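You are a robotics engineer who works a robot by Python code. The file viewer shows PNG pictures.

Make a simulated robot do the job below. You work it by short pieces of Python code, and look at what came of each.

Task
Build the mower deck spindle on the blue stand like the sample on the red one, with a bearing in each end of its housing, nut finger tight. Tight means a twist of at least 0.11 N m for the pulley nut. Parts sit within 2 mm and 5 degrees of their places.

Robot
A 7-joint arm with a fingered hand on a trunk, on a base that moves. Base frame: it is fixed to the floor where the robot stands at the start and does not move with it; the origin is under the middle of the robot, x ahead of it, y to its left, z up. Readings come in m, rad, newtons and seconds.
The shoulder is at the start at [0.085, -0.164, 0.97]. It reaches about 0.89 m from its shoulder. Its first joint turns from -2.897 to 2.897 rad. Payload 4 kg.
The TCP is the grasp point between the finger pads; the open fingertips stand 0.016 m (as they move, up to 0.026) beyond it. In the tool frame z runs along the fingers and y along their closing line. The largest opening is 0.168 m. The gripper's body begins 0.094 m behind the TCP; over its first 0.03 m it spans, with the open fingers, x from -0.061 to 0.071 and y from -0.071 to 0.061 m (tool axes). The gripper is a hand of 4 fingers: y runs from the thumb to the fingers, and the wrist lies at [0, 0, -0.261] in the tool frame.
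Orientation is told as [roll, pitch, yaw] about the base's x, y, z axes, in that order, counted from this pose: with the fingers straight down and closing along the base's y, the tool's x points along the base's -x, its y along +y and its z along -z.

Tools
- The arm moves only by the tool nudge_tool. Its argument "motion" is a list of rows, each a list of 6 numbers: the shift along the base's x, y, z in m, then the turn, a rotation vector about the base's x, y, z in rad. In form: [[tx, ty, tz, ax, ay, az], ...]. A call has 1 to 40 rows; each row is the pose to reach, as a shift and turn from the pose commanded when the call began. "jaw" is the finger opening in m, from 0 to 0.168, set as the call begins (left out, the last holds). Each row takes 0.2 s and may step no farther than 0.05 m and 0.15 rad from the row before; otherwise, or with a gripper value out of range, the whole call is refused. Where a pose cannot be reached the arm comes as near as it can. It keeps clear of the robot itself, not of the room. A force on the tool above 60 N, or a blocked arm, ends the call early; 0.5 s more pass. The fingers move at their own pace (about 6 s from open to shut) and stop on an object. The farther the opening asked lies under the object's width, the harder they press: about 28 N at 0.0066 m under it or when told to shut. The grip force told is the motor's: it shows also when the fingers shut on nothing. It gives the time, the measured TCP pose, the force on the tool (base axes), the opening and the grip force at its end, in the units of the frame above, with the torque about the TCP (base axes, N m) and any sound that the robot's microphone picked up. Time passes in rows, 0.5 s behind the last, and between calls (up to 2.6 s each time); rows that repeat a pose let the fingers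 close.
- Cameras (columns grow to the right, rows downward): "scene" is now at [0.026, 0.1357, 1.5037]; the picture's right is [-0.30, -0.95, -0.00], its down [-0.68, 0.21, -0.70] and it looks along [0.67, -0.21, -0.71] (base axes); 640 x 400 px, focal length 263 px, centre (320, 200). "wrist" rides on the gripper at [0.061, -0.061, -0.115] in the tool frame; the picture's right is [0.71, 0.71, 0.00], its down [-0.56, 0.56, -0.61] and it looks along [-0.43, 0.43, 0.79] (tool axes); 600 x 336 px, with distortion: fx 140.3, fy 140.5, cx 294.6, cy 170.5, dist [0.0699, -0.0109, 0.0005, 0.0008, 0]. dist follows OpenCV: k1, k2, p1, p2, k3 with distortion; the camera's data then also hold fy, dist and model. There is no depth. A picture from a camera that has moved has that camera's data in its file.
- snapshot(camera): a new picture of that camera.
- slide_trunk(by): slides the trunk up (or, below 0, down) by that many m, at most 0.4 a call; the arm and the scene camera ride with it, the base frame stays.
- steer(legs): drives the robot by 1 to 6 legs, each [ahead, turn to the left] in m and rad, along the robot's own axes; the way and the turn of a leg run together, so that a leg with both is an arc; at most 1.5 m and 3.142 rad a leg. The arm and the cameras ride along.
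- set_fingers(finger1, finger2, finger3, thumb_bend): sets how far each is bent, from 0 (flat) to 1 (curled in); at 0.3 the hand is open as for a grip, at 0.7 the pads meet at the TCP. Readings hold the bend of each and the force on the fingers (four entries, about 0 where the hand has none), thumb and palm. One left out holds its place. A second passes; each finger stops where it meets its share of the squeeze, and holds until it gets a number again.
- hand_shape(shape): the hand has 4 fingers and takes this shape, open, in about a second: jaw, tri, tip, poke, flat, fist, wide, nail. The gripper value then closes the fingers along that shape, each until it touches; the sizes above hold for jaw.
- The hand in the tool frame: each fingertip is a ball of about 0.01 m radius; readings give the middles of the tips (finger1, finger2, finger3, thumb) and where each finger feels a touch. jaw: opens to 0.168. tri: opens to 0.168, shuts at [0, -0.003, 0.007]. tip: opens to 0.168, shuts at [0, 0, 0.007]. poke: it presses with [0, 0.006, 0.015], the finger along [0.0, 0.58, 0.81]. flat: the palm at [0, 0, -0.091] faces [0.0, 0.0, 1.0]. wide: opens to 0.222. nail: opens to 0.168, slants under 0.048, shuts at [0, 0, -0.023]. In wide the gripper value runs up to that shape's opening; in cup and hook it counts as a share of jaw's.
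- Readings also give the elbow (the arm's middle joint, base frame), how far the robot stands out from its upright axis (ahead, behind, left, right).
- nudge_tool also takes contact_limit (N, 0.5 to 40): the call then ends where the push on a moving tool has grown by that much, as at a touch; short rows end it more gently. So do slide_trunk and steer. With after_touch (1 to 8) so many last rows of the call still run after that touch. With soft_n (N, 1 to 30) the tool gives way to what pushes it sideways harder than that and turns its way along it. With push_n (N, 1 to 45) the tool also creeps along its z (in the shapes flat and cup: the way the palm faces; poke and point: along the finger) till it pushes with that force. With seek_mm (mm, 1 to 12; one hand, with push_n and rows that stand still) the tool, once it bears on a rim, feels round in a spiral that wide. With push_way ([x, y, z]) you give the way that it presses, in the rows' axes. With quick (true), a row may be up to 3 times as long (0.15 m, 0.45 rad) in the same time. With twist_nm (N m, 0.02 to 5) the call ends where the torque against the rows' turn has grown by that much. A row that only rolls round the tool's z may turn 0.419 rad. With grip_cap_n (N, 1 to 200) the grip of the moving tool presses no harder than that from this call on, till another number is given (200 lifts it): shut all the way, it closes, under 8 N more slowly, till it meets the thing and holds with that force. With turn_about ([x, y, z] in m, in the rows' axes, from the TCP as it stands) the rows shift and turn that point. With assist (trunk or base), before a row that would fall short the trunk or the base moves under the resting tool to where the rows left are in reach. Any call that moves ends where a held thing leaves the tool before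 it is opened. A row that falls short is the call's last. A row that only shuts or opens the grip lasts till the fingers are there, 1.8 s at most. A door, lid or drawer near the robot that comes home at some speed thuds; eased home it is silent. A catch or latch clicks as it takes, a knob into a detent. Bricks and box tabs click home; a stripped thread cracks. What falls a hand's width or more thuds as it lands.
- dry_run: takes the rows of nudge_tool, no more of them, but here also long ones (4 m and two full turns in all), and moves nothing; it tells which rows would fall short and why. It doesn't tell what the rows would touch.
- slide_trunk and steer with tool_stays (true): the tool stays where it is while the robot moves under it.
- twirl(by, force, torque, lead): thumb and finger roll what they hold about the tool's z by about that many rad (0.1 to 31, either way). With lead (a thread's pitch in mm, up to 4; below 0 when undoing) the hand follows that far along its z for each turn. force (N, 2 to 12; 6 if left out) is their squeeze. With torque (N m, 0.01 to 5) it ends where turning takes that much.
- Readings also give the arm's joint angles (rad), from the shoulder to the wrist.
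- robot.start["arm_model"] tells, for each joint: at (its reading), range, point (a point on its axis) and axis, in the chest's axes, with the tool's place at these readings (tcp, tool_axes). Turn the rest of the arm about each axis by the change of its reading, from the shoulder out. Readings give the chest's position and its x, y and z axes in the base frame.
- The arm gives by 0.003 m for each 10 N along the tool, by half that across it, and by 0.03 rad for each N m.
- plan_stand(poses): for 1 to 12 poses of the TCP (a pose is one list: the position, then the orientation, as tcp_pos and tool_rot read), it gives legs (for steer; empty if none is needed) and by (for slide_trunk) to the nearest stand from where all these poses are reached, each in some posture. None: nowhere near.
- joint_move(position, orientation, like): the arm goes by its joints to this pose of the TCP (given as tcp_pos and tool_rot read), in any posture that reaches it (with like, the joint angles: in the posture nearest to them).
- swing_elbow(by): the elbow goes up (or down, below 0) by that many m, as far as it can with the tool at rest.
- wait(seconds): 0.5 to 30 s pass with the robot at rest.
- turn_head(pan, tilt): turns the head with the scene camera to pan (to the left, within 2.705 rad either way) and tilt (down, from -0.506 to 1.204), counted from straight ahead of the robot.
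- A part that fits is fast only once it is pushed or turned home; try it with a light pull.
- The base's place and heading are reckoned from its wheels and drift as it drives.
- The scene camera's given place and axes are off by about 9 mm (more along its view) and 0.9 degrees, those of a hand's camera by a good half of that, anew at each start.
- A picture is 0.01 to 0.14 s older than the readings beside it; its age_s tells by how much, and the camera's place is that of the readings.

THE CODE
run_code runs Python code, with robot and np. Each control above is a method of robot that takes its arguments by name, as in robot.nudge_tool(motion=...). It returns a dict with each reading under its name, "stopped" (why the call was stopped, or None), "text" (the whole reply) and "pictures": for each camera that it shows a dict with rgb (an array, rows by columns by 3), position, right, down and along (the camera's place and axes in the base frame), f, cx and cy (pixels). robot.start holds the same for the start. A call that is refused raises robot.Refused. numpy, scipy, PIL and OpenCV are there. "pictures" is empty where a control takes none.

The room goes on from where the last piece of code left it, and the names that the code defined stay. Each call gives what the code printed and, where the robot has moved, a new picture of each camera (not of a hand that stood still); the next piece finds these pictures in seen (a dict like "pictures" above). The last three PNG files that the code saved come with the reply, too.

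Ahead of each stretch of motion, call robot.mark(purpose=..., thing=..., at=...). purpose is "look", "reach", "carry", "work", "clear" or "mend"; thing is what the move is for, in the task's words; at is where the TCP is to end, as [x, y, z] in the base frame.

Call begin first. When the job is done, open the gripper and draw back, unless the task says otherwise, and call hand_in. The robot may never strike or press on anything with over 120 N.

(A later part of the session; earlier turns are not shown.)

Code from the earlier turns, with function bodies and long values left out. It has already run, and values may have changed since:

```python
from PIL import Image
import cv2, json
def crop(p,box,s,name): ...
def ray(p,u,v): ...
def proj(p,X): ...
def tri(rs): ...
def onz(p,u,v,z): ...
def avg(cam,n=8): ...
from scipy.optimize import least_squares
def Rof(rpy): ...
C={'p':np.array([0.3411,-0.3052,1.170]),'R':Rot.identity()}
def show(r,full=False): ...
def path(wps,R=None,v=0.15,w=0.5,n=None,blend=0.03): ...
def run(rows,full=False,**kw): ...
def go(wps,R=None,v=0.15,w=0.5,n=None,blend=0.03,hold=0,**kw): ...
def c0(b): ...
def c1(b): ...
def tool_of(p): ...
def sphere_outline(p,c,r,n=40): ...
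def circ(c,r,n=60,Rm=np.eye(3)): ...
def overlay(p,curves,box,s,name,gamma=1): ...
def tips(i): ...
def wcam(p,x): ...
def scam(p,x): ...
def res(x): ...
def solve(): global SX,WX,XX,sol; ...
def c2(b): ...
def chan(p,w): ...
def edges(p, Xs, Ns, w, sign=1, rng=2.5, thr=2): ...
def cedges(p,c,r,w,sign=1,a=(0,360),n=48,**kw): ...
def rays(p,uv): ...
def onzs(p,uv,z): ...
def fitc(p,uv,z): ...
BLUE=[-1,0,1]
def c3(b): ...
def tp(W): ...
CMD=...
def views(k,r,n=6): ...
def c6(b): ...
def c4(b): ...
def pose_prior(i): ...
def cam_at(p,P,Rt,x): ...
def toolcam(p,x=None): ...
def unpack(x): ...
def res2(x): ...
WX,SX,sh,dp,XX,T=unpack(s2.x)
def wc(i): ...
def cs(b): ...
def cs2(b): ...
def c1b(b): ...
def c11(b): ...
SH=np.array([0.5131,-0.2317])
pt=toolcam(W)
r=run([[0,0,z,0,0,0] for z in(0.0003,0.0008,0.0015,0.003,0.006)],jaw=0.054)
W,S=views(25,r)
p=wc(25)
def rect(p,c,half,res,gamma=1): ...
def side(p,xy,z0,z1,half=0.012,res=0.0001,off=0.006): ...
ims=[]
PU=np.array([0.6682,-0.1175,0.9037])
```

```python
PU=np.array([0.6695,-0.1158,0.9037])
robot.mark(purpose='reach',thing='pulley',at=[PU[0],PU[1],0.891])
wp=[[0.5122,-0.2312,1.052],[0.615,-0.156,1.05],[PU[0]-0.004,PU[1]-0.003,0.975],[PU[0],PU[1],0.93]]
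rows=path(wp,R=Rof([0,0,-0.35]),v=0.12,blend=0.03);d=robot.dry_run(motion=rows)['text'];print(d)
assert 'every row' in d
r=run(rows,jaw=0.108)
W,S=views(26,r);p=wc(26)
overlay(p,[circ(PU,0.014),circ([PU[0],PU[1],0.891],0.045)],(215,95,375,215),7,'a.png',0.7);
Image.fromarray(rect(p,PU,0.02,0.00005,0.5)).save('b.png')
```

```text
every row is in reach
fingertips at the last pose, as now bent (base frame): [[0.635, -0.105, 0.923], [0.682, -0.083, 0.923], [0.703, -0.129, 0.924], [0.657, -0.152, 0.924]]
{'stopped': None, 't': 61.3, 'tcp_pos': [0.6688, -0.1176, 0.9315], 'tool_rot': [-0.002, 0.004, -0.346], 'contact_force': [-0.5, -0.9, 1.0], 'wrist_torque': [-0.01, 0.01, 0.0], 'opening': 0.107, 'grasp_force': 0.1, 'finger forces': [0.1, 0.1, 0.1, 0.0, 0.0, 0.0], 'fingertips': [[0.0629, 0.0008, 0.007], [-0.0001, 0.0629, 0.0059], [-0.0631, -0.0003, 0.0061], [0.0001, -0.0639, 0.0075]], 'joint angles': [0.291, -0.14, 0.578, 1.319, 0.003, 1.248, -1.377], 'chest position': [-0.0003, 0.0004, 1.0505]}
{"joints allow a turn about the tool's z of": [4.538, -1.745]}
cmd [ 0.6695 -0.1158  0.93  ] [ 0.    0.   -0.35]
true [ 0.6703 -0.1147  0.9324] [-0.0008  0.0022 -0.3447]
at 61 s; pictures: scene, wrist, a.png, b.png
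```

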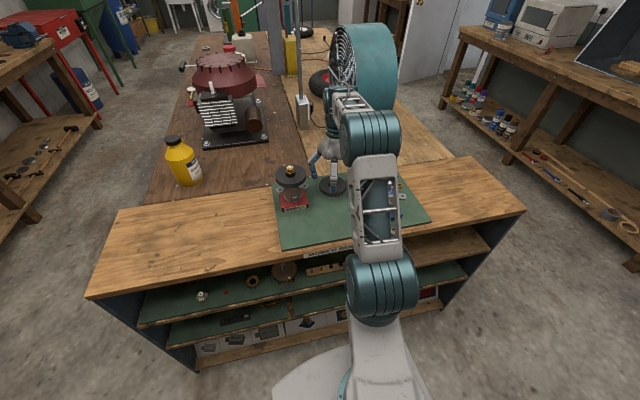

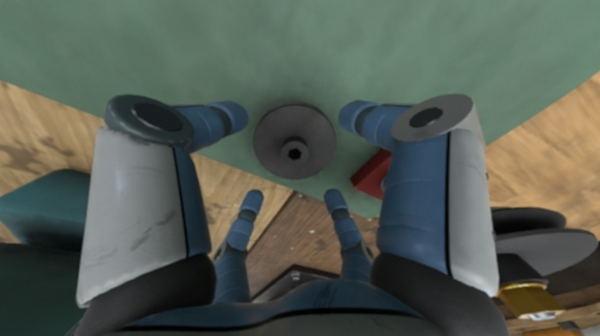

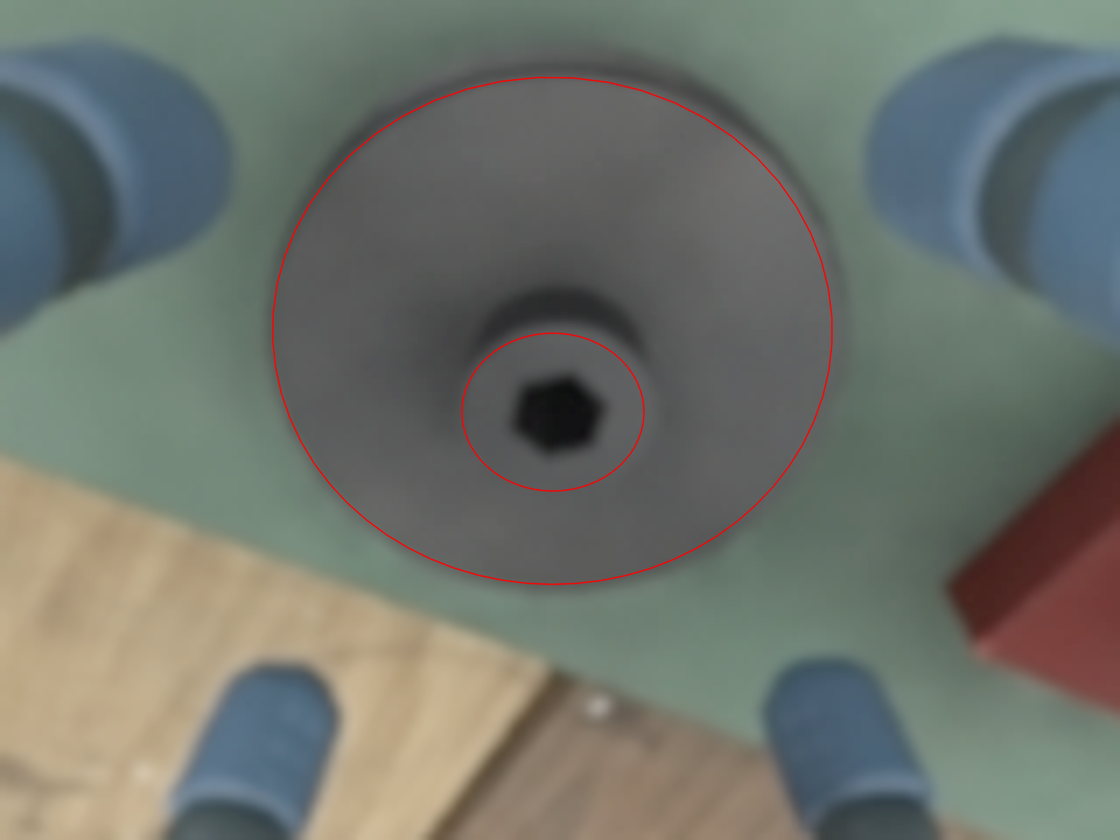

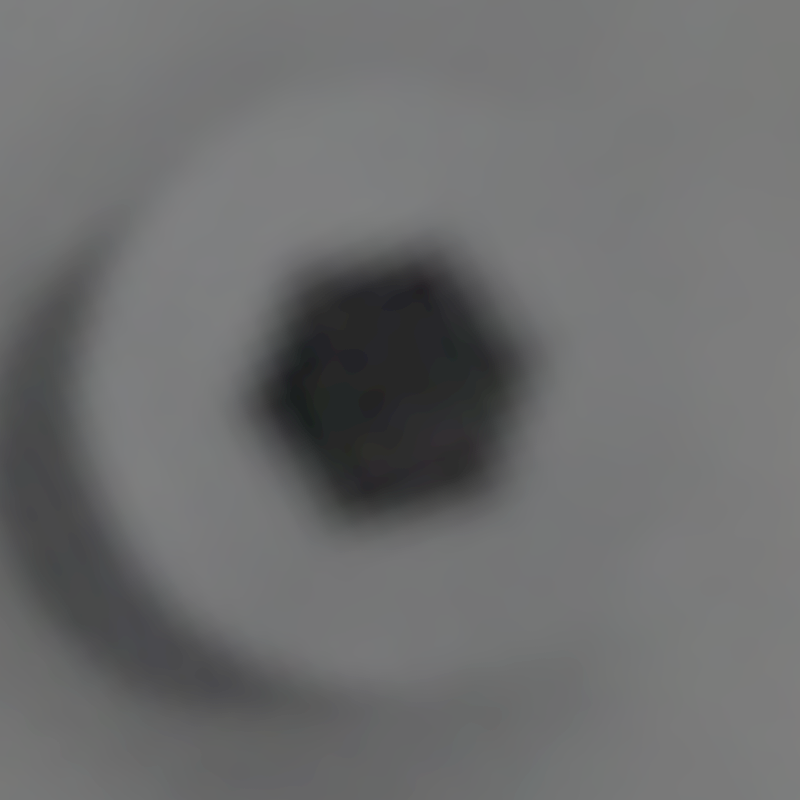

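```python
def hexfit(p,c):
    E=cedges(p,c,0.0072,[1,1,1],1,n=120,rng=2);Q=onzs(p,E,c[2])[:,:2]
    def f(x):
        d=Q-x[:2];a=np.arctan2(d[:,1],d[:,0]);return np.linalg.norm(d,axis=1)-x[2]-x[3]*np.cos(6*a)-x[4]*np.sin(6*a)
    x=least_squares(f,np.r_[Q.mean(0),0.007,0,0],x_scale=.001).x
    return x,np.degrees(np.arctan2(x[4],x[3]))/6%60
x,a=hexfit(p,PU);print(x,a)
tg=np.array([x[0],x[1],0.89])
r=go([[tg[0],tg[1],0.915],[tg[0],tg[1],0.8885]],v=0.025,blend=0.005,contact_limit=2.5)
W,S=views(27,r)
C['p'][:2]=tg[:2];C['R']=Rof([0,0,-0.35]);CMD[27]=(C['p'].copy(),-0.35)
zt=PU[2]-pose_prior(27)[0][2];pt=toolcam(W);x,a=hexfit(pt,[0,0,zt]);print(zt,x,a)
if np.linalg.norm(x[:2])<0.003 and r['tcp_pos'][2]<0.894:
    r=run([[0,0,0,0,0,0]],jaw=0.076,grip_cap_n=22)
    W,S=views(28,r);pt=toolcam(W);print(hexfit(pt,[0,0,zt]))
overlay(pt,[circ([0,0,zt],0.015),circ([0,0,zt-0.0125],0.046)],(215,110,375,230),7,'a.png',0.7);
```

```text
[ 0.6691 -0.1151  0.0068  0.0001  0.0003] 10.22150863978452
{'stopped': None, 't': 63.6, 'tcp_pos': [0.6694, -0.1164, 0.8891], 'tool_rot': [-0.002, 0.004, -0.346], 'contact_force': [0.0, -0.9, 0.6], 'wrist_torque': [0.0, -0.04, 0.01], 'opening': 0.107, 'grasp_force': 0.0, 'finger forces': [0.0, 0.0, 0.1, 0.0, 0.0, 0.0], 'fingertips': [[0.0629, 0.0008, 0.007], [-0.0001, 0.0629, 0.0059], [-0.0631, -0.0003, 0.0061], [0.0001, -0.0639, 0.0075]], 'joint angles': [0.295, -0.147, 0.627, 1.391, 0.002, 1.127, -1.375], 'chest position': [-0.0001, 0.0005, 1.0505]}
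{"joints allow a turn about the tool's z of": [4.538, -1.745]}
cmd [ 0.6691 -0.1151  0.8885] [ 0.    0.   -0.35]
true [ 0.6705 -0.1145  0.8895] [ 0.0001  0.0014 -0.3478]
0.014826306414712831 [-0.0022 -0.0004  0.0068 -0.0003 -0.    ] 30.75431434967446
{'stopped': None, 't': 64.7, 'tcp_pos': [0.6694, -0.1161, 0.8887], 'tool_rot': [0.003, 0.004, -0.345], 'contact_force': [-0.4, 0.9, 0.5], 'wrist_torque': [0.09, 0.0, 0.02], 'opening': 0.0854, 'grasp_force': 21.9, 'finger forces': [21.2, 23.3, 18.9, 0.0, 20.9, 0.1], 'fingertips': [[0.0516, -0.0003, 0.0062], [-0.0005, 0.0529, 0.0063], [-0.051, 0.0001, 0.0062], [-0.0004, -0.0503, 0.0063]], 'joint angles': [0.295, -0.145, 0.625, 1.393, -0.003, 1.126, -1.372], 'chest position': [0.0, 0.0005, 1.0504]}
{'mean force': [-0.11, 0.45, 0.0], 'touch': [[0.0479, -0.0001, 0.0026], [0.0002, 0.0498, 0.0025], [-0.0468, 0.0009, 0.0021], [-0.0015, -0.0466, 0.0006]], "joints allow a turn about the tool's z of": [4.538, -1.745]}
cmd [ 0.6691 -0.1151  0.8885] [ 0.    0.   -0.35]
true [ 0.6715 -0.1137  0.8894] [ 0.001  -0.0002 -0.3455]
(array([-0.0009,  0.0007,  0.0069, -0.0003, -0.    ]), np.float64(30.959187958796274))
at 65 s; pictures: scene, wrist, a.png
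```

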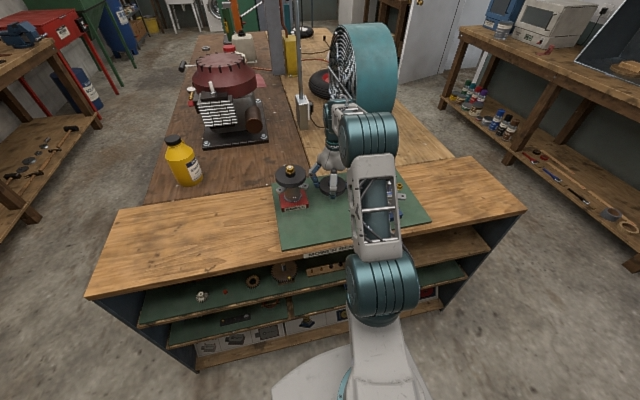

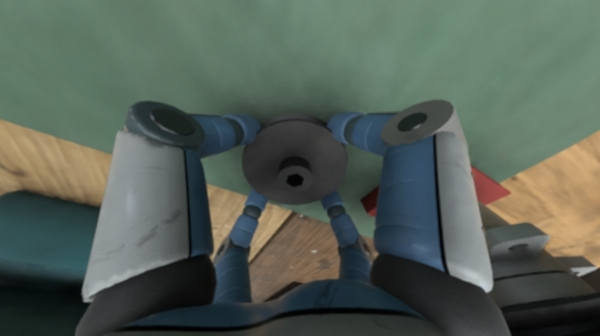

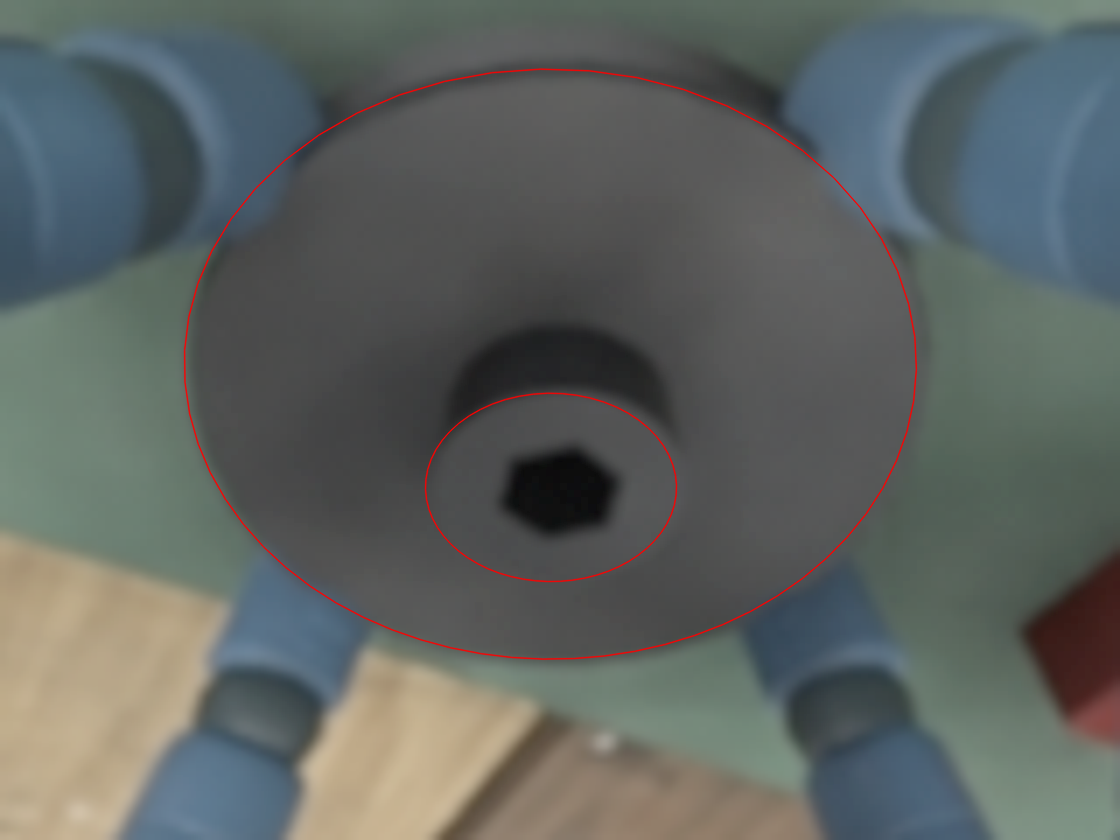

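```python
SH=np.array([0.5128,-0.2316])
for i in(8,9):
    im,az=side(wc(i),SH,0.955,1.02);I=im.astype(float)
    G=I@[-.5,1,-.5];Lm=I.mean(2)
    g=np.gradient(G[400:440].mean(0));l=g[20:80].argmin()+20;rr=g[150:220].argmax()+150
    g=np.gradient(G[550:620].mean(0));l2=g[20:80].argmin()+20;r2=g[150:220].argmax()+150
    g=np.gradient(Lm[230:440].mean(0));e=g[70:130].argmax()+70;e2_=g[150:180].argmin()+150
    c=(l2+r2)/2;print(l,rr,l2,r2,e,e2_,az+np.degrees(np.arcsin((e-c)/74)),az+np.degrees(np.arcsin((e2_-c)/73))-60)
tg2=SH-[-0.0006,0.0009]
robot.mark(purpose='carry',thing='pulley',at=[tg2[0],tg2[1],0.988])
wp=[[tg[0],tg[1],0.96],[0.615,-0.156,1.05],[tg2[0],tg2[1],1.048]]
rows=path(wp,R=Rof([0,0,-0.015]),v=0.1,blend=0.035);d=robot.dry_run(motion=rows)['text'];print(d)
assert 'every row' in d
r=run(rows)
W,S=views(29,r);pt=toolcam(W);print(hexfit(pt,[0,0,zt]),pose_prior(29)[0])
overlay(pt,[circ([0,0,zt],0.015),circ([0,0,zt-0.0125],0.046)],(215,70,375,230),7,'a.png',0.7);
crop(S,(350,130,430,230),10,'b.png')
p=wc(29);print([proj(p,XX[k])[0] for k in('s1','s2','s3')])
```

```text
43 177 54 187 97 179 -154.1457856562928 -142.36878589904705
50 185 53 194 102 179 -152.31168538344662 -145.93300855768058
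every row is in reach
fingertips at the last pose, as now bent (base frame): [[0.461, -0.233, 1.042], [0.514, -0.181, 1.042], [0.564, -0.234, 1.042], [0.512, -0.284, 1.042]]
{'stopped': None, 't': 68.4, 'tcp_pos': [0.5132, -0.2326, 1.0501], 'tool_rot': [0.002, -0.001, -0.021], 'contact_force': [0.2, -0.9, -3.5], 'wrist_torque': [0.0, 0.03, 0.03], 'opening': 0.0852, 'grasp_force': 21.9, 'finger forces': [21.4, 22.0, 19.6, 0.1, 21.5, 0.1], 'fingertips': [[0.0516, -0.0003, 0.0062], [-0.0005, 0.0529, 0.0063], [-0.051, 0.0001, 0.0062], [-0.0004, -0.0503, 0.0063]], 'joint angles': [0.586, -0.161, 0.077, 1.613, -0.016, 1.45, -1.962], 'chest position': [0.0, 0.0005, 1.0505]}
{'touch': [[0.0485, 0.0003, 0.0029], [0.0013, 0.0489, 0.0027], [-0.0466, 0.001, 0.0017], [-0.0008, -0.047, 0.0017]], "joints allow a turn about the tool's z of": [6.283, -1.047]}
cmd [ 0.5134 -0.2325  1.048 ] [ 0.     0.    -0.015]
true [ 0.5139 -0.2311  1.0502] [ 0.003  -0.003  -0.0198]
(array([-0.0008,  0.0007,  0.0069, -0.0003, -0.0001]), np.float64(31.495802611076588)) [ 0.5135 -0.2321  1.0493]
[array([289.7563,  71.9051]), array([259.3357, 118.4562]), array([328.7987, 112.5403])]
at 68 s; pictures: scene, wrist, a.png, b.png
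```

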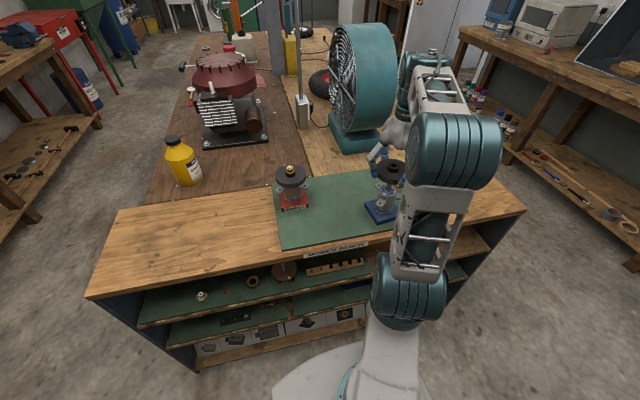

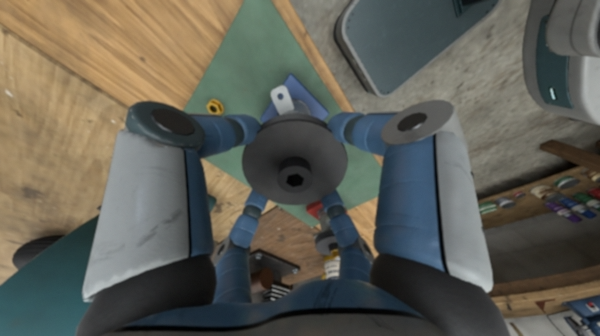

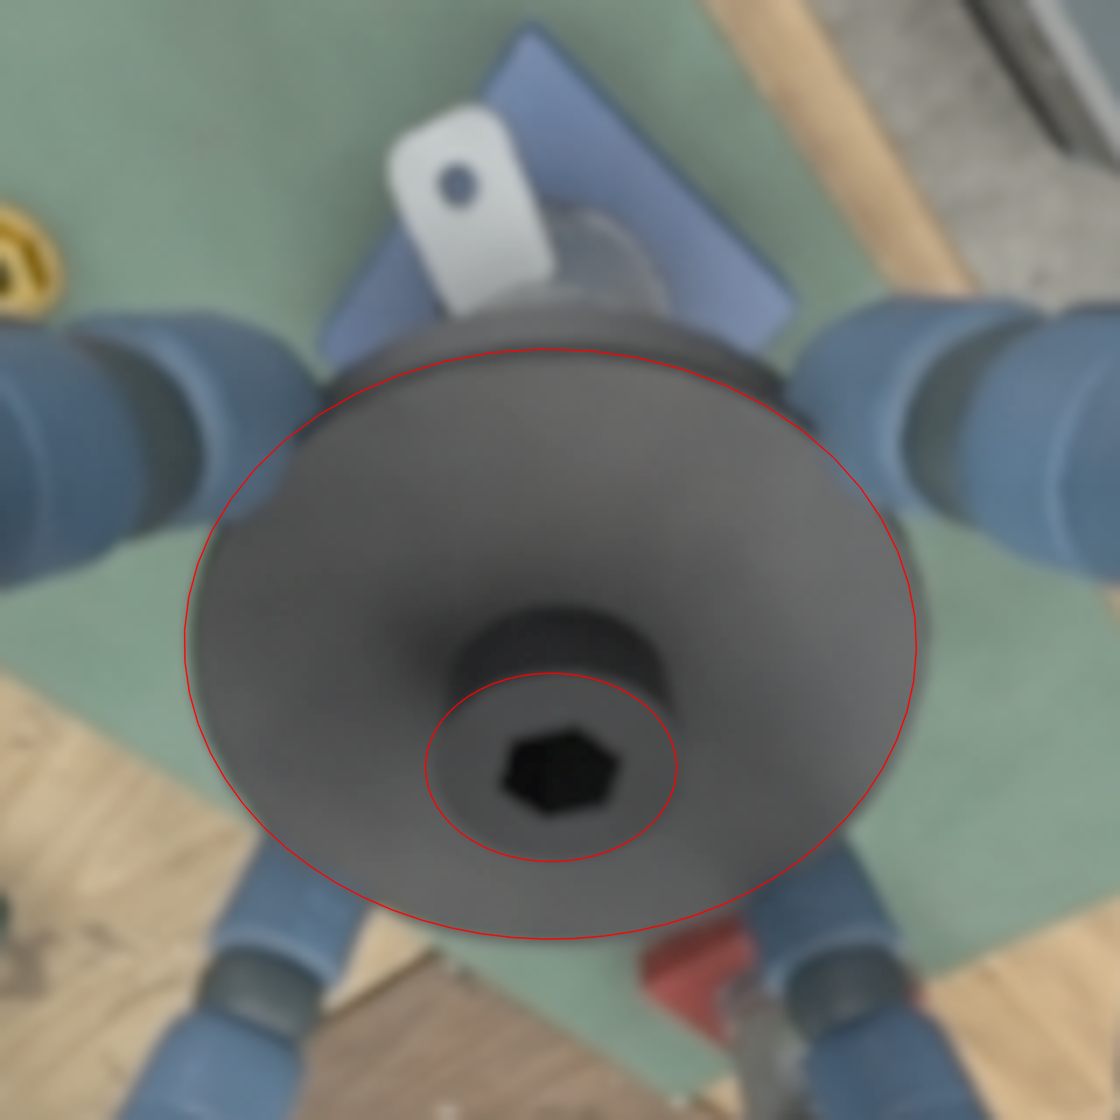

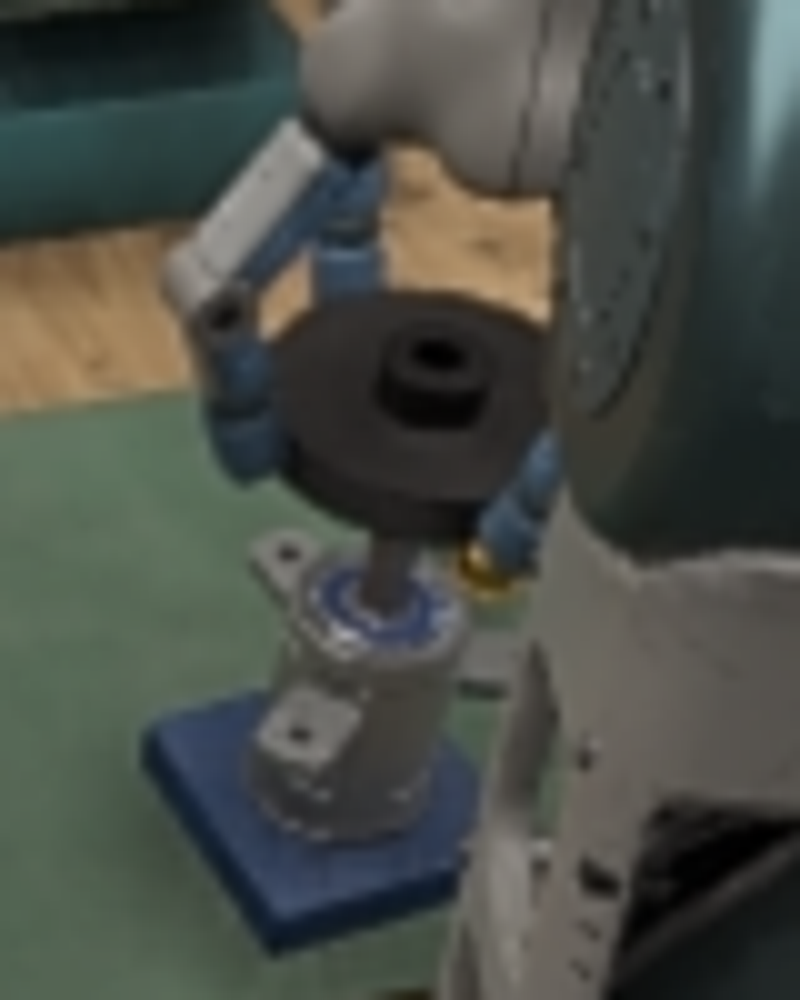

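```python
r=go([[tg2[0],tg2[1],0.983]],v=0.022,contact_limit=5)
W,S=views(30,r);pt=toolcam(W);print(pose_prior(30)[0])
overlay(pt,[circ([0,0,zt],0.015),circ([0,0,zt-0.0125],0.046)],(215,70,375,230),7,'a.png',0.7);
crop(S,(350,130,430,230),10,'b.png')
```

```text
{'stopped': "stopped in row 15: the force on the tool changed by as much as was asked; the commanded pose now lies on the row's line, as far along as the tool got", 't': 72.1, 'tcp_pos': [0.5123, -0.2332, 0.9878], 'tool_rot': [0.003, -0.001, -0.013], 'contact_force': [-0.1, -0.5, -1.5], 'wrist_torque': [0.03, -0.01, 0.04], 'opening': 0.0852, 'grasp_force': 21.8, 'finger forces': [22.8, 22.7, 20.4, 0.2, 22.2, 0.1], 'fingertips': [[0.0516, -0.0003, 0.0062], [-0.0005, 0.0529, 0.0063], [-0.051, 0.0001, 0.0062], [-0.0004, -0.0503, 0.0063]], 'joint angles': [0.597, -0.176, 0.103, 1.796, -0.007, 1.243, -1.974], 'chest position': [-0.0001, 0.0004, 1.0504]}
{'touch': [[0.0484, -0.0001, 0.003], [0.0005, 0.049, 0.0023], [-0.0484, 0.0009, 0.0015], [-0.0015, -0.0474, 0.0017]], "joints allow a turn about the tool's z of": [5.236, -1.047], 'stopped in row 15': "the force on the tool changed by as much as was asked; the commanded pose now lies on the row's line, as far along as the tool got"}
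cmd [ 0.5123 -0.2332  0.9878] [ 0.003 -0.001 -0.013]
true [ 0.5136 -0.2323  0.9876] [ 0.0043 -0.0019 -0.012 ]
[ 0.5127 -0.2329  0.9876]
at 72 s; pictures: scene, wrist, a.png, b.png
```

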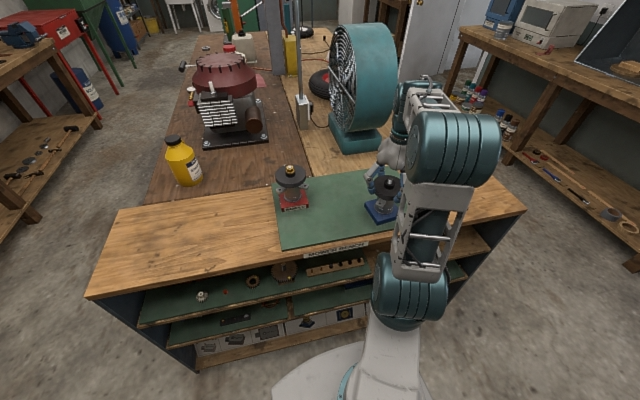

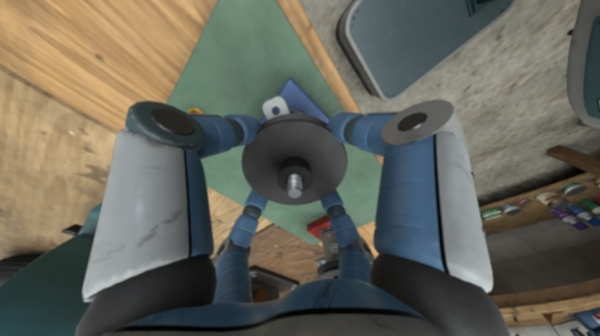

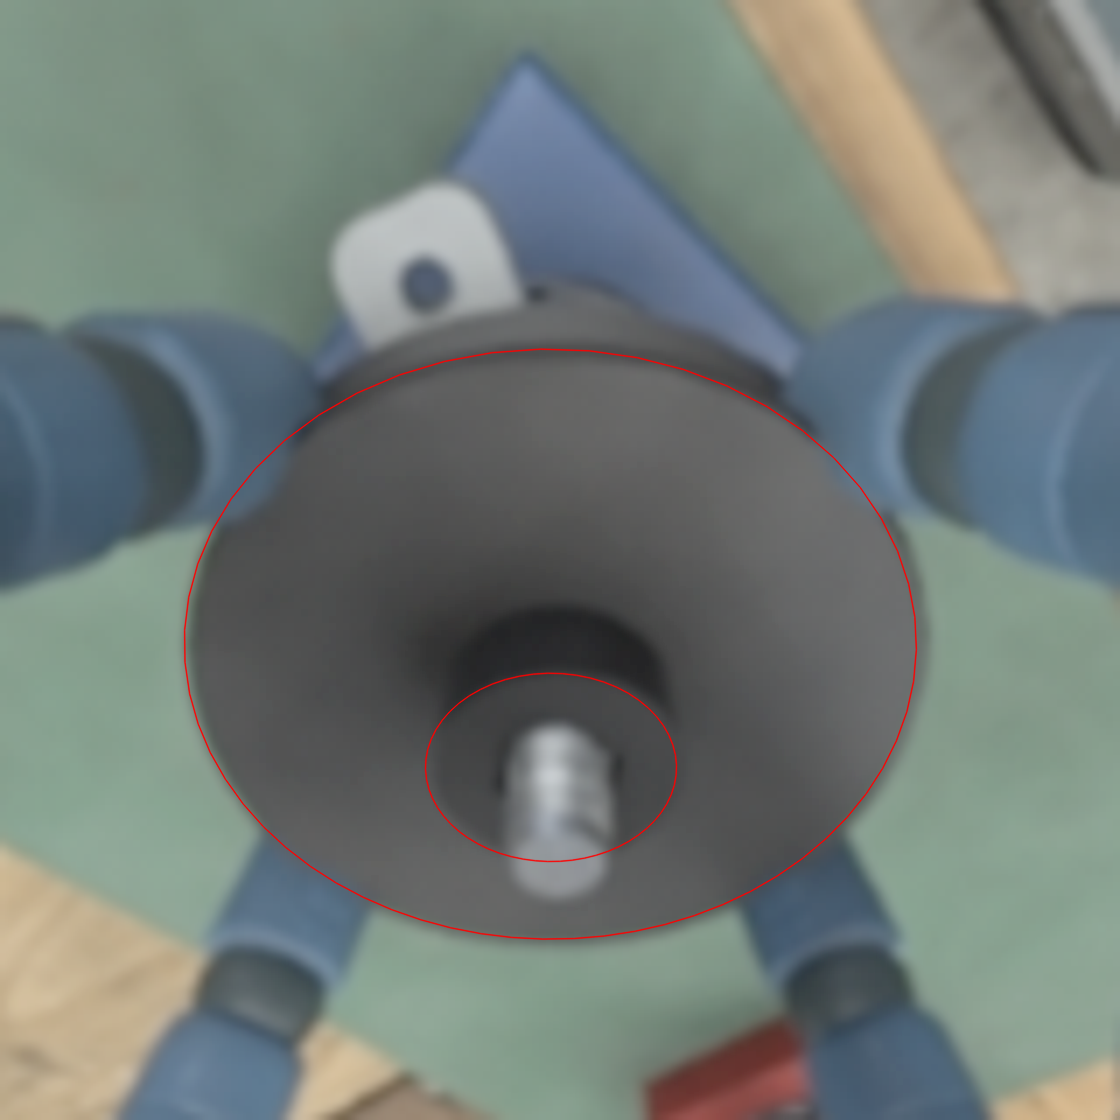

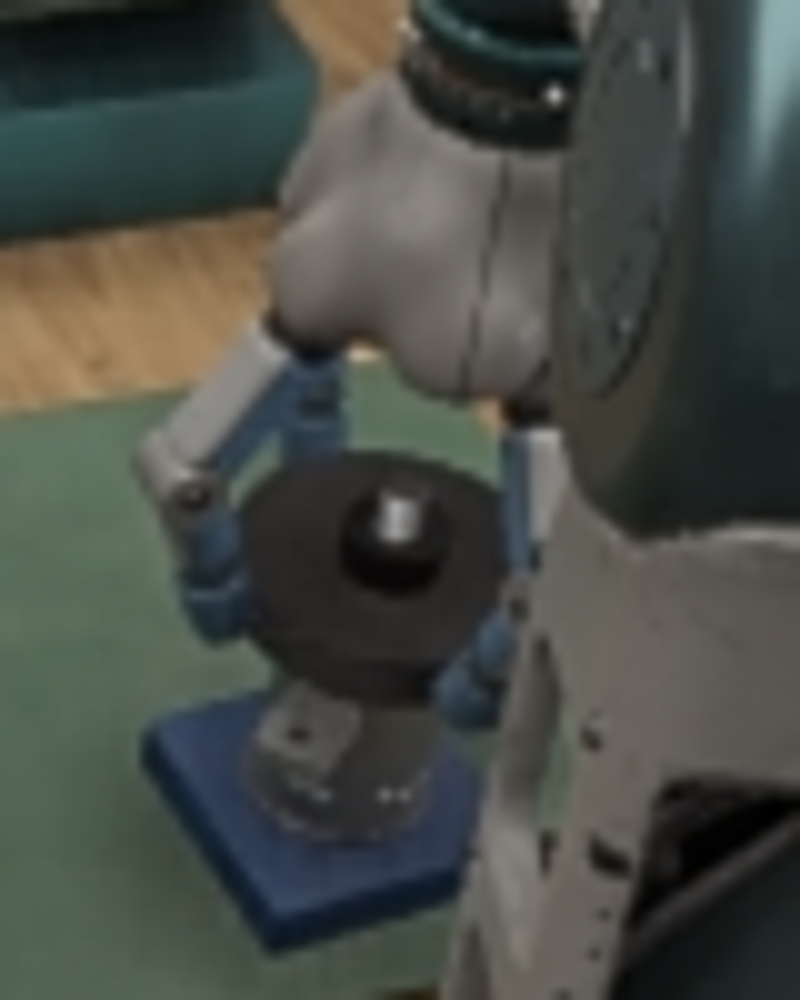

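```python
C['p']=np.array([tg2[0],tg2[1],0.9877]);C['R']=Rof([0,0,-0.015]);CMD[30]=(C['p'].copy(),-0.015)
robot.mark(purpose='work',thing='pulley',at=[tg2[0],tg2[1],0.987])
r=run([[0,0,-0.002,0,0,0],[0,0,-0.0045,0,0,0]])
W,S=views(31,r)
NU=XX['nut'].copy();rs=[]
for i in(2,6,7,8,9,11,12,14,22):
    p=wc(i);f=fitc(p,cedges(p,NU,0.0055,[1,1,0],1,rng=2.5 if i in(8,9,11,12) else 1.6),NU[2]);print(i,f);rs.append((p['position'],(lambda d:d/np.linalg.norm(d))(np.r_[f[0][:2],NU[2]]-p['position'])))
NU,e=tri(rs);print(NU,np.array(e))
Image.fromarray(np.hstack([rect(wc(i),NU,0.02,0.0001,1) for i in(9,11,12)])).save('a.png')
ims=[]
for i in(8,9):
    im,az=side(wc(i),SH,0.997,1.019,half=0.009,res=0.00003,off=0.0);ims.append((255*(im/255.)**0.6).astype(np.uint8))
Image.fromarray(np.hstack(ims)).save('b.png')
```

```text
{'stopped': None, 't': 73.0, 'tcp_pos': [0.5122, -0.2332, 0.9874], 'tool_rot': [0.002, -0.003, -0.013], 'contact_force': [-0.4, -0.1, 9.4], 'wrist_torque': [0.09, 0.02, -0.03], 'opening': 0.0852, 'grasp_force': 22.0, 'finger forces': [24.1, 24.0, 21.2, 0.0, 22.6, 0.0], 'fingertips': [[0.0516, -0.0003, 0.0062], [-0.0005, 0.0529, 0.0063], [-0.051, 0.0001, 0.0062], [-0.0004, -0.0503, 0.0063]], 'joint angles': [0.597, -0.176, 0.105, 1.798, -0.009, 1.237, -1.972], 'chest position': [-0.0001, -0.0005, 1.0507]}
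{'touch': [[0.0486, -0.0007, 0.0046], [0.0011, 0.0493, 0.0028], [-0.0478, 0.0008, 0.0032], [-0.0009, -0.0464, 0.0033]], "joints allow a turn about the tool's z of": [5.236, -1.047]}
cmd [ 0.5134 -0.2325  0.9832] [ 0.     0.    -0.015]
true [ 0.5145 -0.2293  0.9875] [ 0.0038 -0.0048 -0.011 ]
2 (array([ 0.6029, -0.3416,  0.0053]), np.float64(0.0001196341158129781), 48)
6 (array([ 0.6039, -0.3414,  0.0052]), np.float64(0.00020636134171014234), 48)
7 (array([ 0.6037, -0.3406,  0.0053]), np.float64(6.481573029538164e-05), 28)
8 (array([ 0.6028, -0.3399,  0.0054]), np.float64(7.124774743997404e-05), 32)
9 (array([ 0.6029, -0.3402,  0.0056]), np.float64(9.225240087519949e-05), 37)
11 (array([ 0.605 , -0.34  ,  0.0056]), np.float64(7.950990581885066e-05), 21)
12 (array([ 0.6045, -0.34  ,  0.0057]), np.float64(5.9585096688231226e-05), 21)
14 (array([ 0.6038, -0.3404,  0.0056]), np.float64(0.00012664896299911278), 28)
22 (array([ 0.604 , -0.3401,  0.0052]), np.float64(6.48045223360311e-05), 29)
[ 0.6051 -0.3409  0.8842] [0.0003 0.0009 0.0001 0.0002 0.0001 0.0004 0.0002 0.0003 0.0004]
at 73 s; pictures: scene, wrist, a.png, b.png
```

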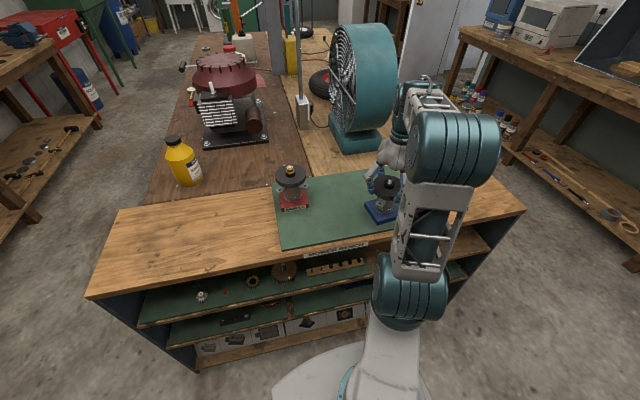

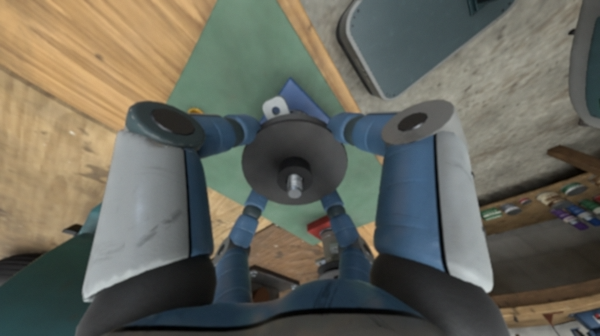

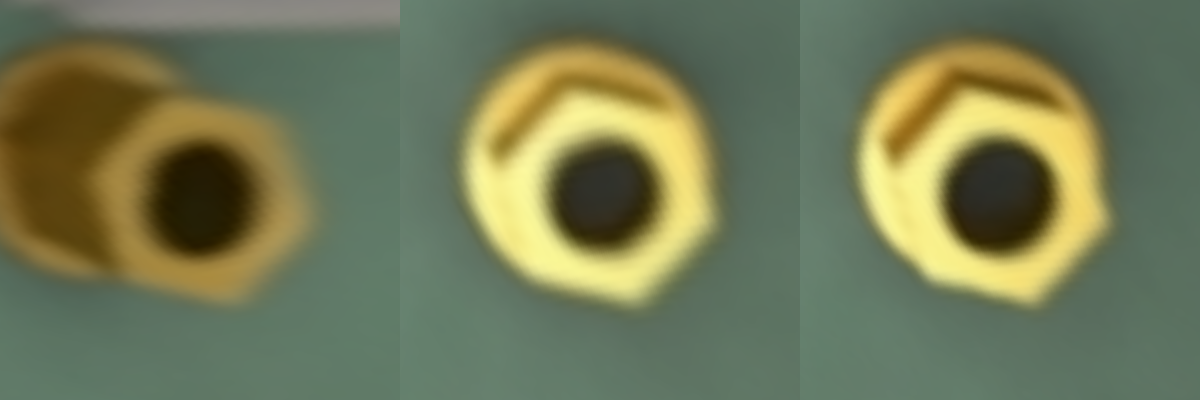

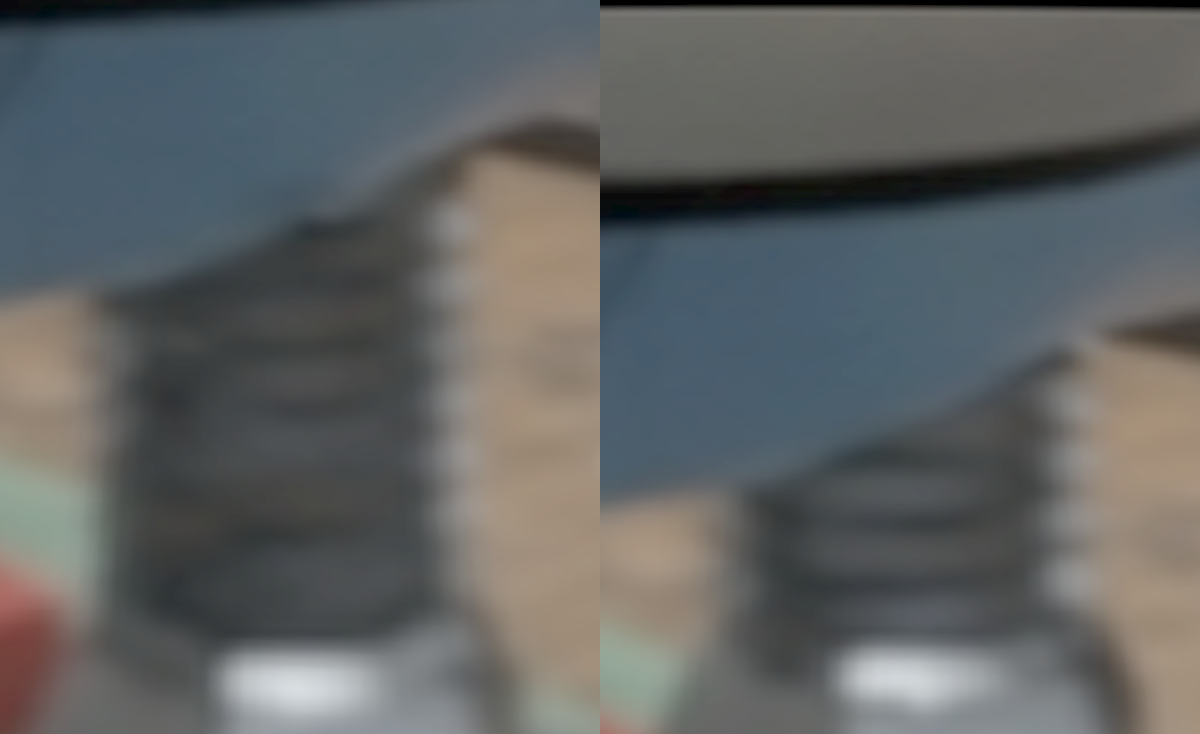

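```python
robot.mark(purpose='clear',thing='pulley',at=[tg2[0],tg2[1],1.025])
r=run([[0,0,z,0,0,0] for z in(0.0035,0.0045,0.0048,0.0055,0.009,0.019,0.032,0.042)],jaw=0.106)
W,S=views(32,r);p=wc(32)
overlay(p,[circ([SH[0],SH[1],1.0024],0.015),circ([SH[0],SH[1],0.990],0.046)],(215,70,375,230),6,'b.png',0.7);
assert not r['stopped']
YN=0.576
robot.mark(purpose='reach',thing='pulley nut',at=[NU[0],NU[1],0.890])
wp=[[tg2[0],tg2[1],1.054],[0.585,-0.317,1.052],[NU[0],NU[1],0.99],[NU[0],NU[1],0.915]]
rows=path(wp,R=Rof([0,0,YN]),v=0.1,blend=0.028);d=robot.dry_run(motion=rows)['text'];print(d)
assert 'every row' in d
r=run(rows,jaw=0.038)
W,S=views(33,r);p=wc(33)
print(fitc(p,cedges(p,NU,0.0055,[1,1,0],1),NU[2]),pose_prior(33)[0])
overlay(p,[circ(NU,0.0055)],(245,110,345,210),10,'a.png');
```

```text
{'stopped': None, 't': 75.1, 'tcp_pos': [0.512, -0.2335, 1.0256], 'tool_rot': [0.0, -0.002, -0.013], 'contact_force': [0.0, 0.3, 0.2], 'wrist_torque': [-0.01, 0.01, 0.0], 'opening': 0.1068, 'grasp_force': 0.0, 'finger forces': [0.0, 0.1, 0.0, 0.1, 0.1, 0.1], 'fingertips': [[0.0614, -0.0005, 0.0067], [-0.0004, 0.0633, 0.0061], [-0.0635, 0.0004, 0.0069], [0.0003, -0.0622, 0.0081]], 'joint angles': [0.593, -0.171, 0.082, 1.689, -0.007, 1.37, -1.974], 'chest position': [-0.0006, -0.0007, 1.0486]}
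{"joints allow a turn about the tool's z of": [5.236, -1.047]}
cmd [ 0.5134 -0.2325  1.0252] [ 0.     0.    -0.015]
true [ 0.515  -0.2314  1.0258] [ 0.0031 -0.0036 -0.012 ]
every row is in reach
fingertips at the last pose, as now bent (base frame): [[0.553, -0.376, 0.908], [0.571, -0.289, 0.909], [0.658, -0.308, 0.908], [0.639, -0.394, 0.908]]
{'stopped': None, 't': 78.4, 'tcp_pos': [0.6041, -0.3415, 0.9157], 'tool_rot': [0.001, -0.004, 0.578], 'contact_force': [0.1, -0.3, 0.3], 'wrist_torque': [0.02, 0.02, -0.01], 'opening': 0.0377, 'grasp_force': 0.2, 'finger forces': [0.0, 0.0, 0.0, 0.1, 0.0, 0.0], 'fingertips': [[0.0271, 0.0003, 0.0073], [0.0003, 0.0278, 0.0065], [-0.0287, -0.0003, 0.0069], [0.0003, -0.0276, 0.0065]], 'joint angles': [1.22, -0.764, 1.082, 0.492, -0.661, 1.566, -1.943], 'chest position': [-0.0006, -0.0009, 1.0486]}
{"joints allow a turn about the tool's z of": [6.283, -1.571]}
cmd [ 0.6051 -0.3409  0.915 ] [0.    0.    0.576]
true [ 0.605  -0.3401  0.9165] [ 0.0035 -0.0049  0.579 ]
(array([ 0.606 , -0.3394,  0.0055]), np.float64(6.946903679587576e-05), 48) [ 0.6047 -0.3408  0.9156]
at 78 s; pictures: scene, wrist, b.png, a.png
```

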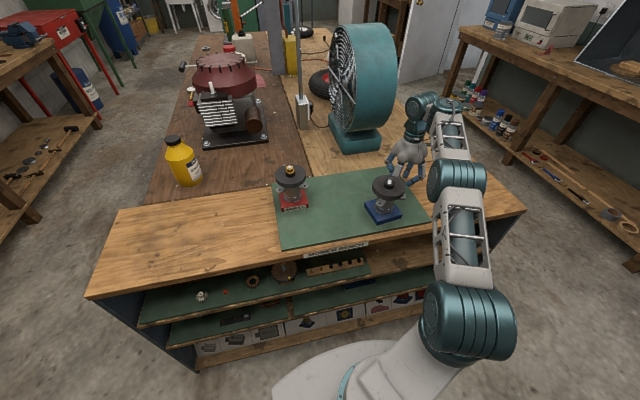

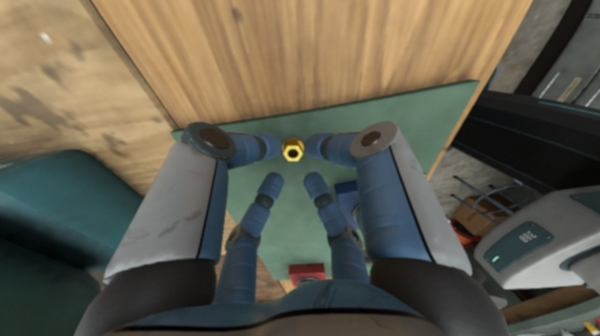

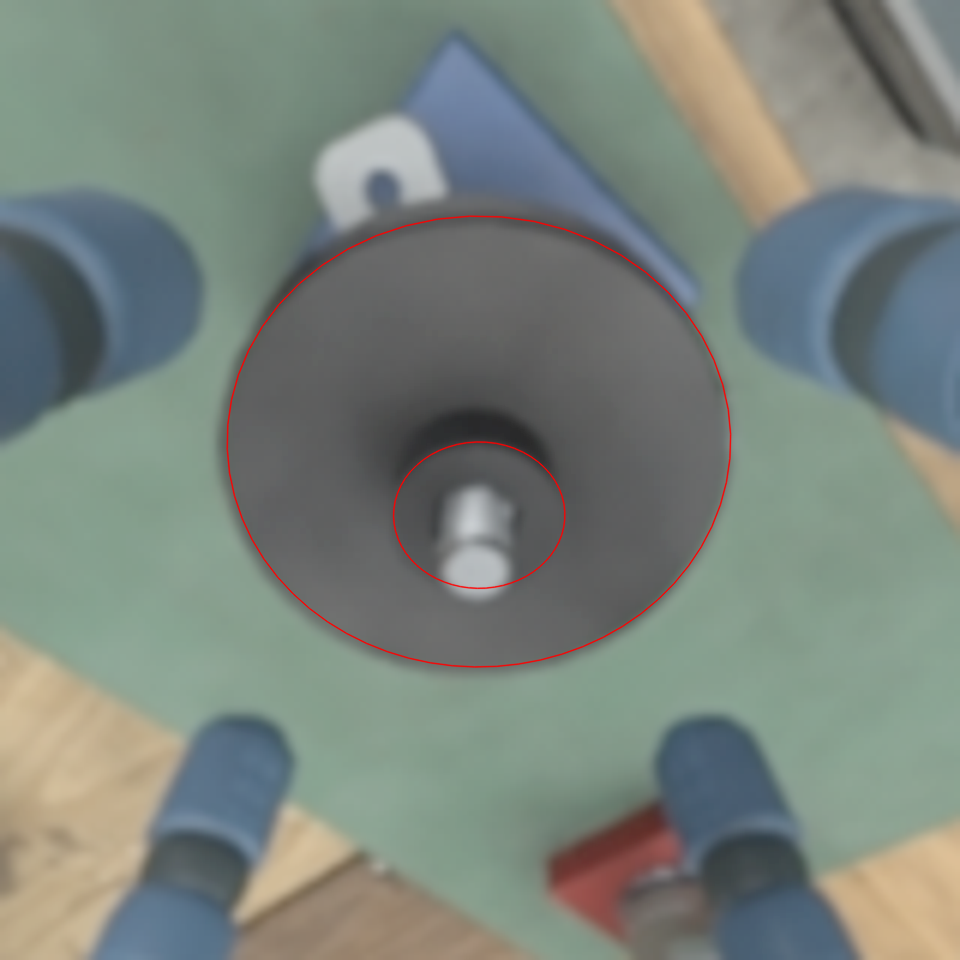

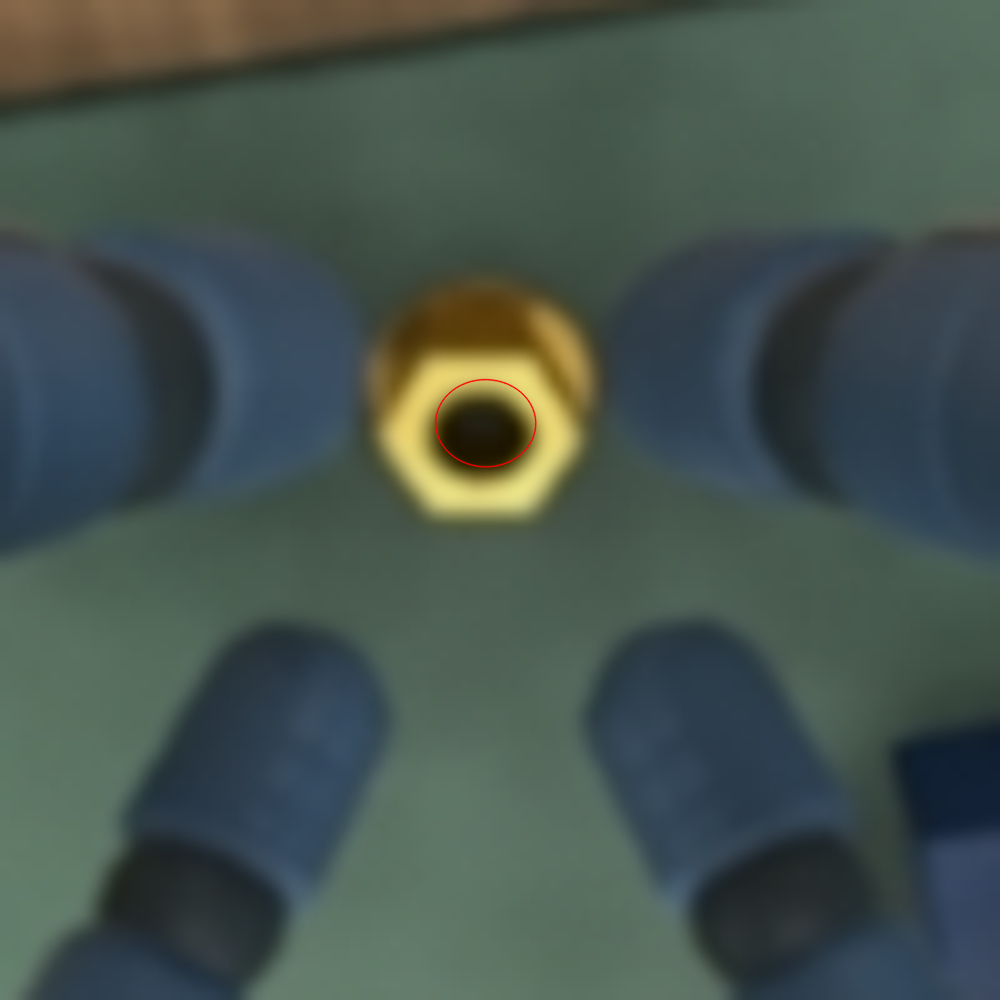

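```python
tg=np.array([0.6059,-0.3399,0.889])
r=go([[tg[0],tg[1],0.906],[tg[0],tg[1],0.889]],v=0.022,blend=0.005,contact_limit=2.5,jaw=0.034)
W,S=views(34,r)
C['p'][:2]=tg[:2];C['R']=Rof([0,0,YN]);CMD[34]=(C['p'].copy(),YN)
zn=0.8845-pose_prior(34)[0][2];pt=toolcam(W);f=fitc(pt,cedges(pt,[0,0,zn],0.0055,[1,1,0],1),zn);print(zn,f)
if np.linalg.norm(f[0][:2])<0.002 and f[2]>35 and r['tcp_pos'][2]<0.893:
    r=run([[0,0,0,0,0,0]],jaw=0.0,grip_cap_n=12)
    W,S=views(35,r);pt=toolcam(W);print(fitc(pt,cedges(pt,[0,0,zn],0.0055,[1,1,0],1),zn))
overlay(pt,[circ([0,0,zn],0.0055)],(255,125,335,205),12,'a.png');
```

```text
{'stopped': "stopped in row 6: the force on the tool changed by as much as was asked; the commanded pose now lies on the row's line, as far along as the tool got", 't': 80.4, 'tcp_pos': [0.6061, -0.3396, 0.8894], 'tool_rot': [0.001, -0.004, 0.578], 'contact_force': [0.2, -0.3, 1.0], 'wrist_torque': [0.02, -0.01, 0.04], 'opening': 0.0345, 'grasp_force': 0.0, 'finger forces': [0.0, 0.2, 0.0, 0.0, 0.7, 0.0], 'fingertips': [[0.0265, -0.0002, 0.0053], [-0.0006, 0.0265, 0.0072], [-0.0264, -0.0001, 0.0055], [0.0, -0.0255, 0.0073]], 'joint angles': [1.267, -0.822, 1.183, 0.391, -0.686, 1.566, -1.906], 'chest position': [-0.0006, -0.0008, 1.0486]}
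{'touch': [None, None, None, [0.002, -0.0269, 0.0178]], "joints allow a turn about the tool's z of": [6.283, -1.571], 'stopped in row 6': "the force on the tool changed by as much as was asked; the commanded pose now lies on the row's line, as far along as the tool got"}
cmd [ 0.6061 -0.3396  0.8894] [ 0.001 -0.004  0.578]
true [ 0.6055 -0.3392  0.89  ] [ 0.0023 -0.0017  0.5782]
-0.004948182116334299 (array([-0.0014, -0.0005,  0.0056]), np.float64(4.1635142456038655e-05), 48)
{'stopped': None, 't': 82.1, 'tcp_pos': [0.606, -0.3396, 0.8894], 'tool_rot': [0.001, -0.004, 0.578], 'contact_force': [0.4, -0.4, 1.3], 'wrist_torque': [0.03, -0.03, 0.0], 'opening': 0.0152, 'grasp_force': 9.2, 'finger forces': [7.9, 9.0, 6.1, 0.1, 10.6, 0.1], 'fingertips': [[0.0191, 0.0, 0.0057], [-0.0004, 0.0167, 0.0068], [-0.0157, 0.0001, 0.0062], [0.0004, -0.015, 0.0068]], 'joint angles': [1.265, -0.822, 1.183, 0.393, -0.686, 1.566, -1.906], 'chest position': [-0.0006, -0.0008, 1.0486]}
{'mean force': [0.33, -0.25, 0.81], 'touch': [[0.0122, -0.002, 0.006], [-0.0019, 0.0103, 0.0069], [-0.0091, 0.0023, 0.0057], [0.0021, -0.0089, 0.0076]], "joints allow a turn about the tool's z of": [6.283, -1.571]}
cmd [ 0.6059 -0.3399  0.8894] [0.    0.    0.576]
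true [ 0.6053 -0.3391  0.8901] [ 0.0028 -0.0013  0.5779]
(array([-0.0012,  0.0004,  0.0055]), np.float64(5.164984116567744e-05), 48)
at 82 s; pictures: scene, wrist, a.png
```

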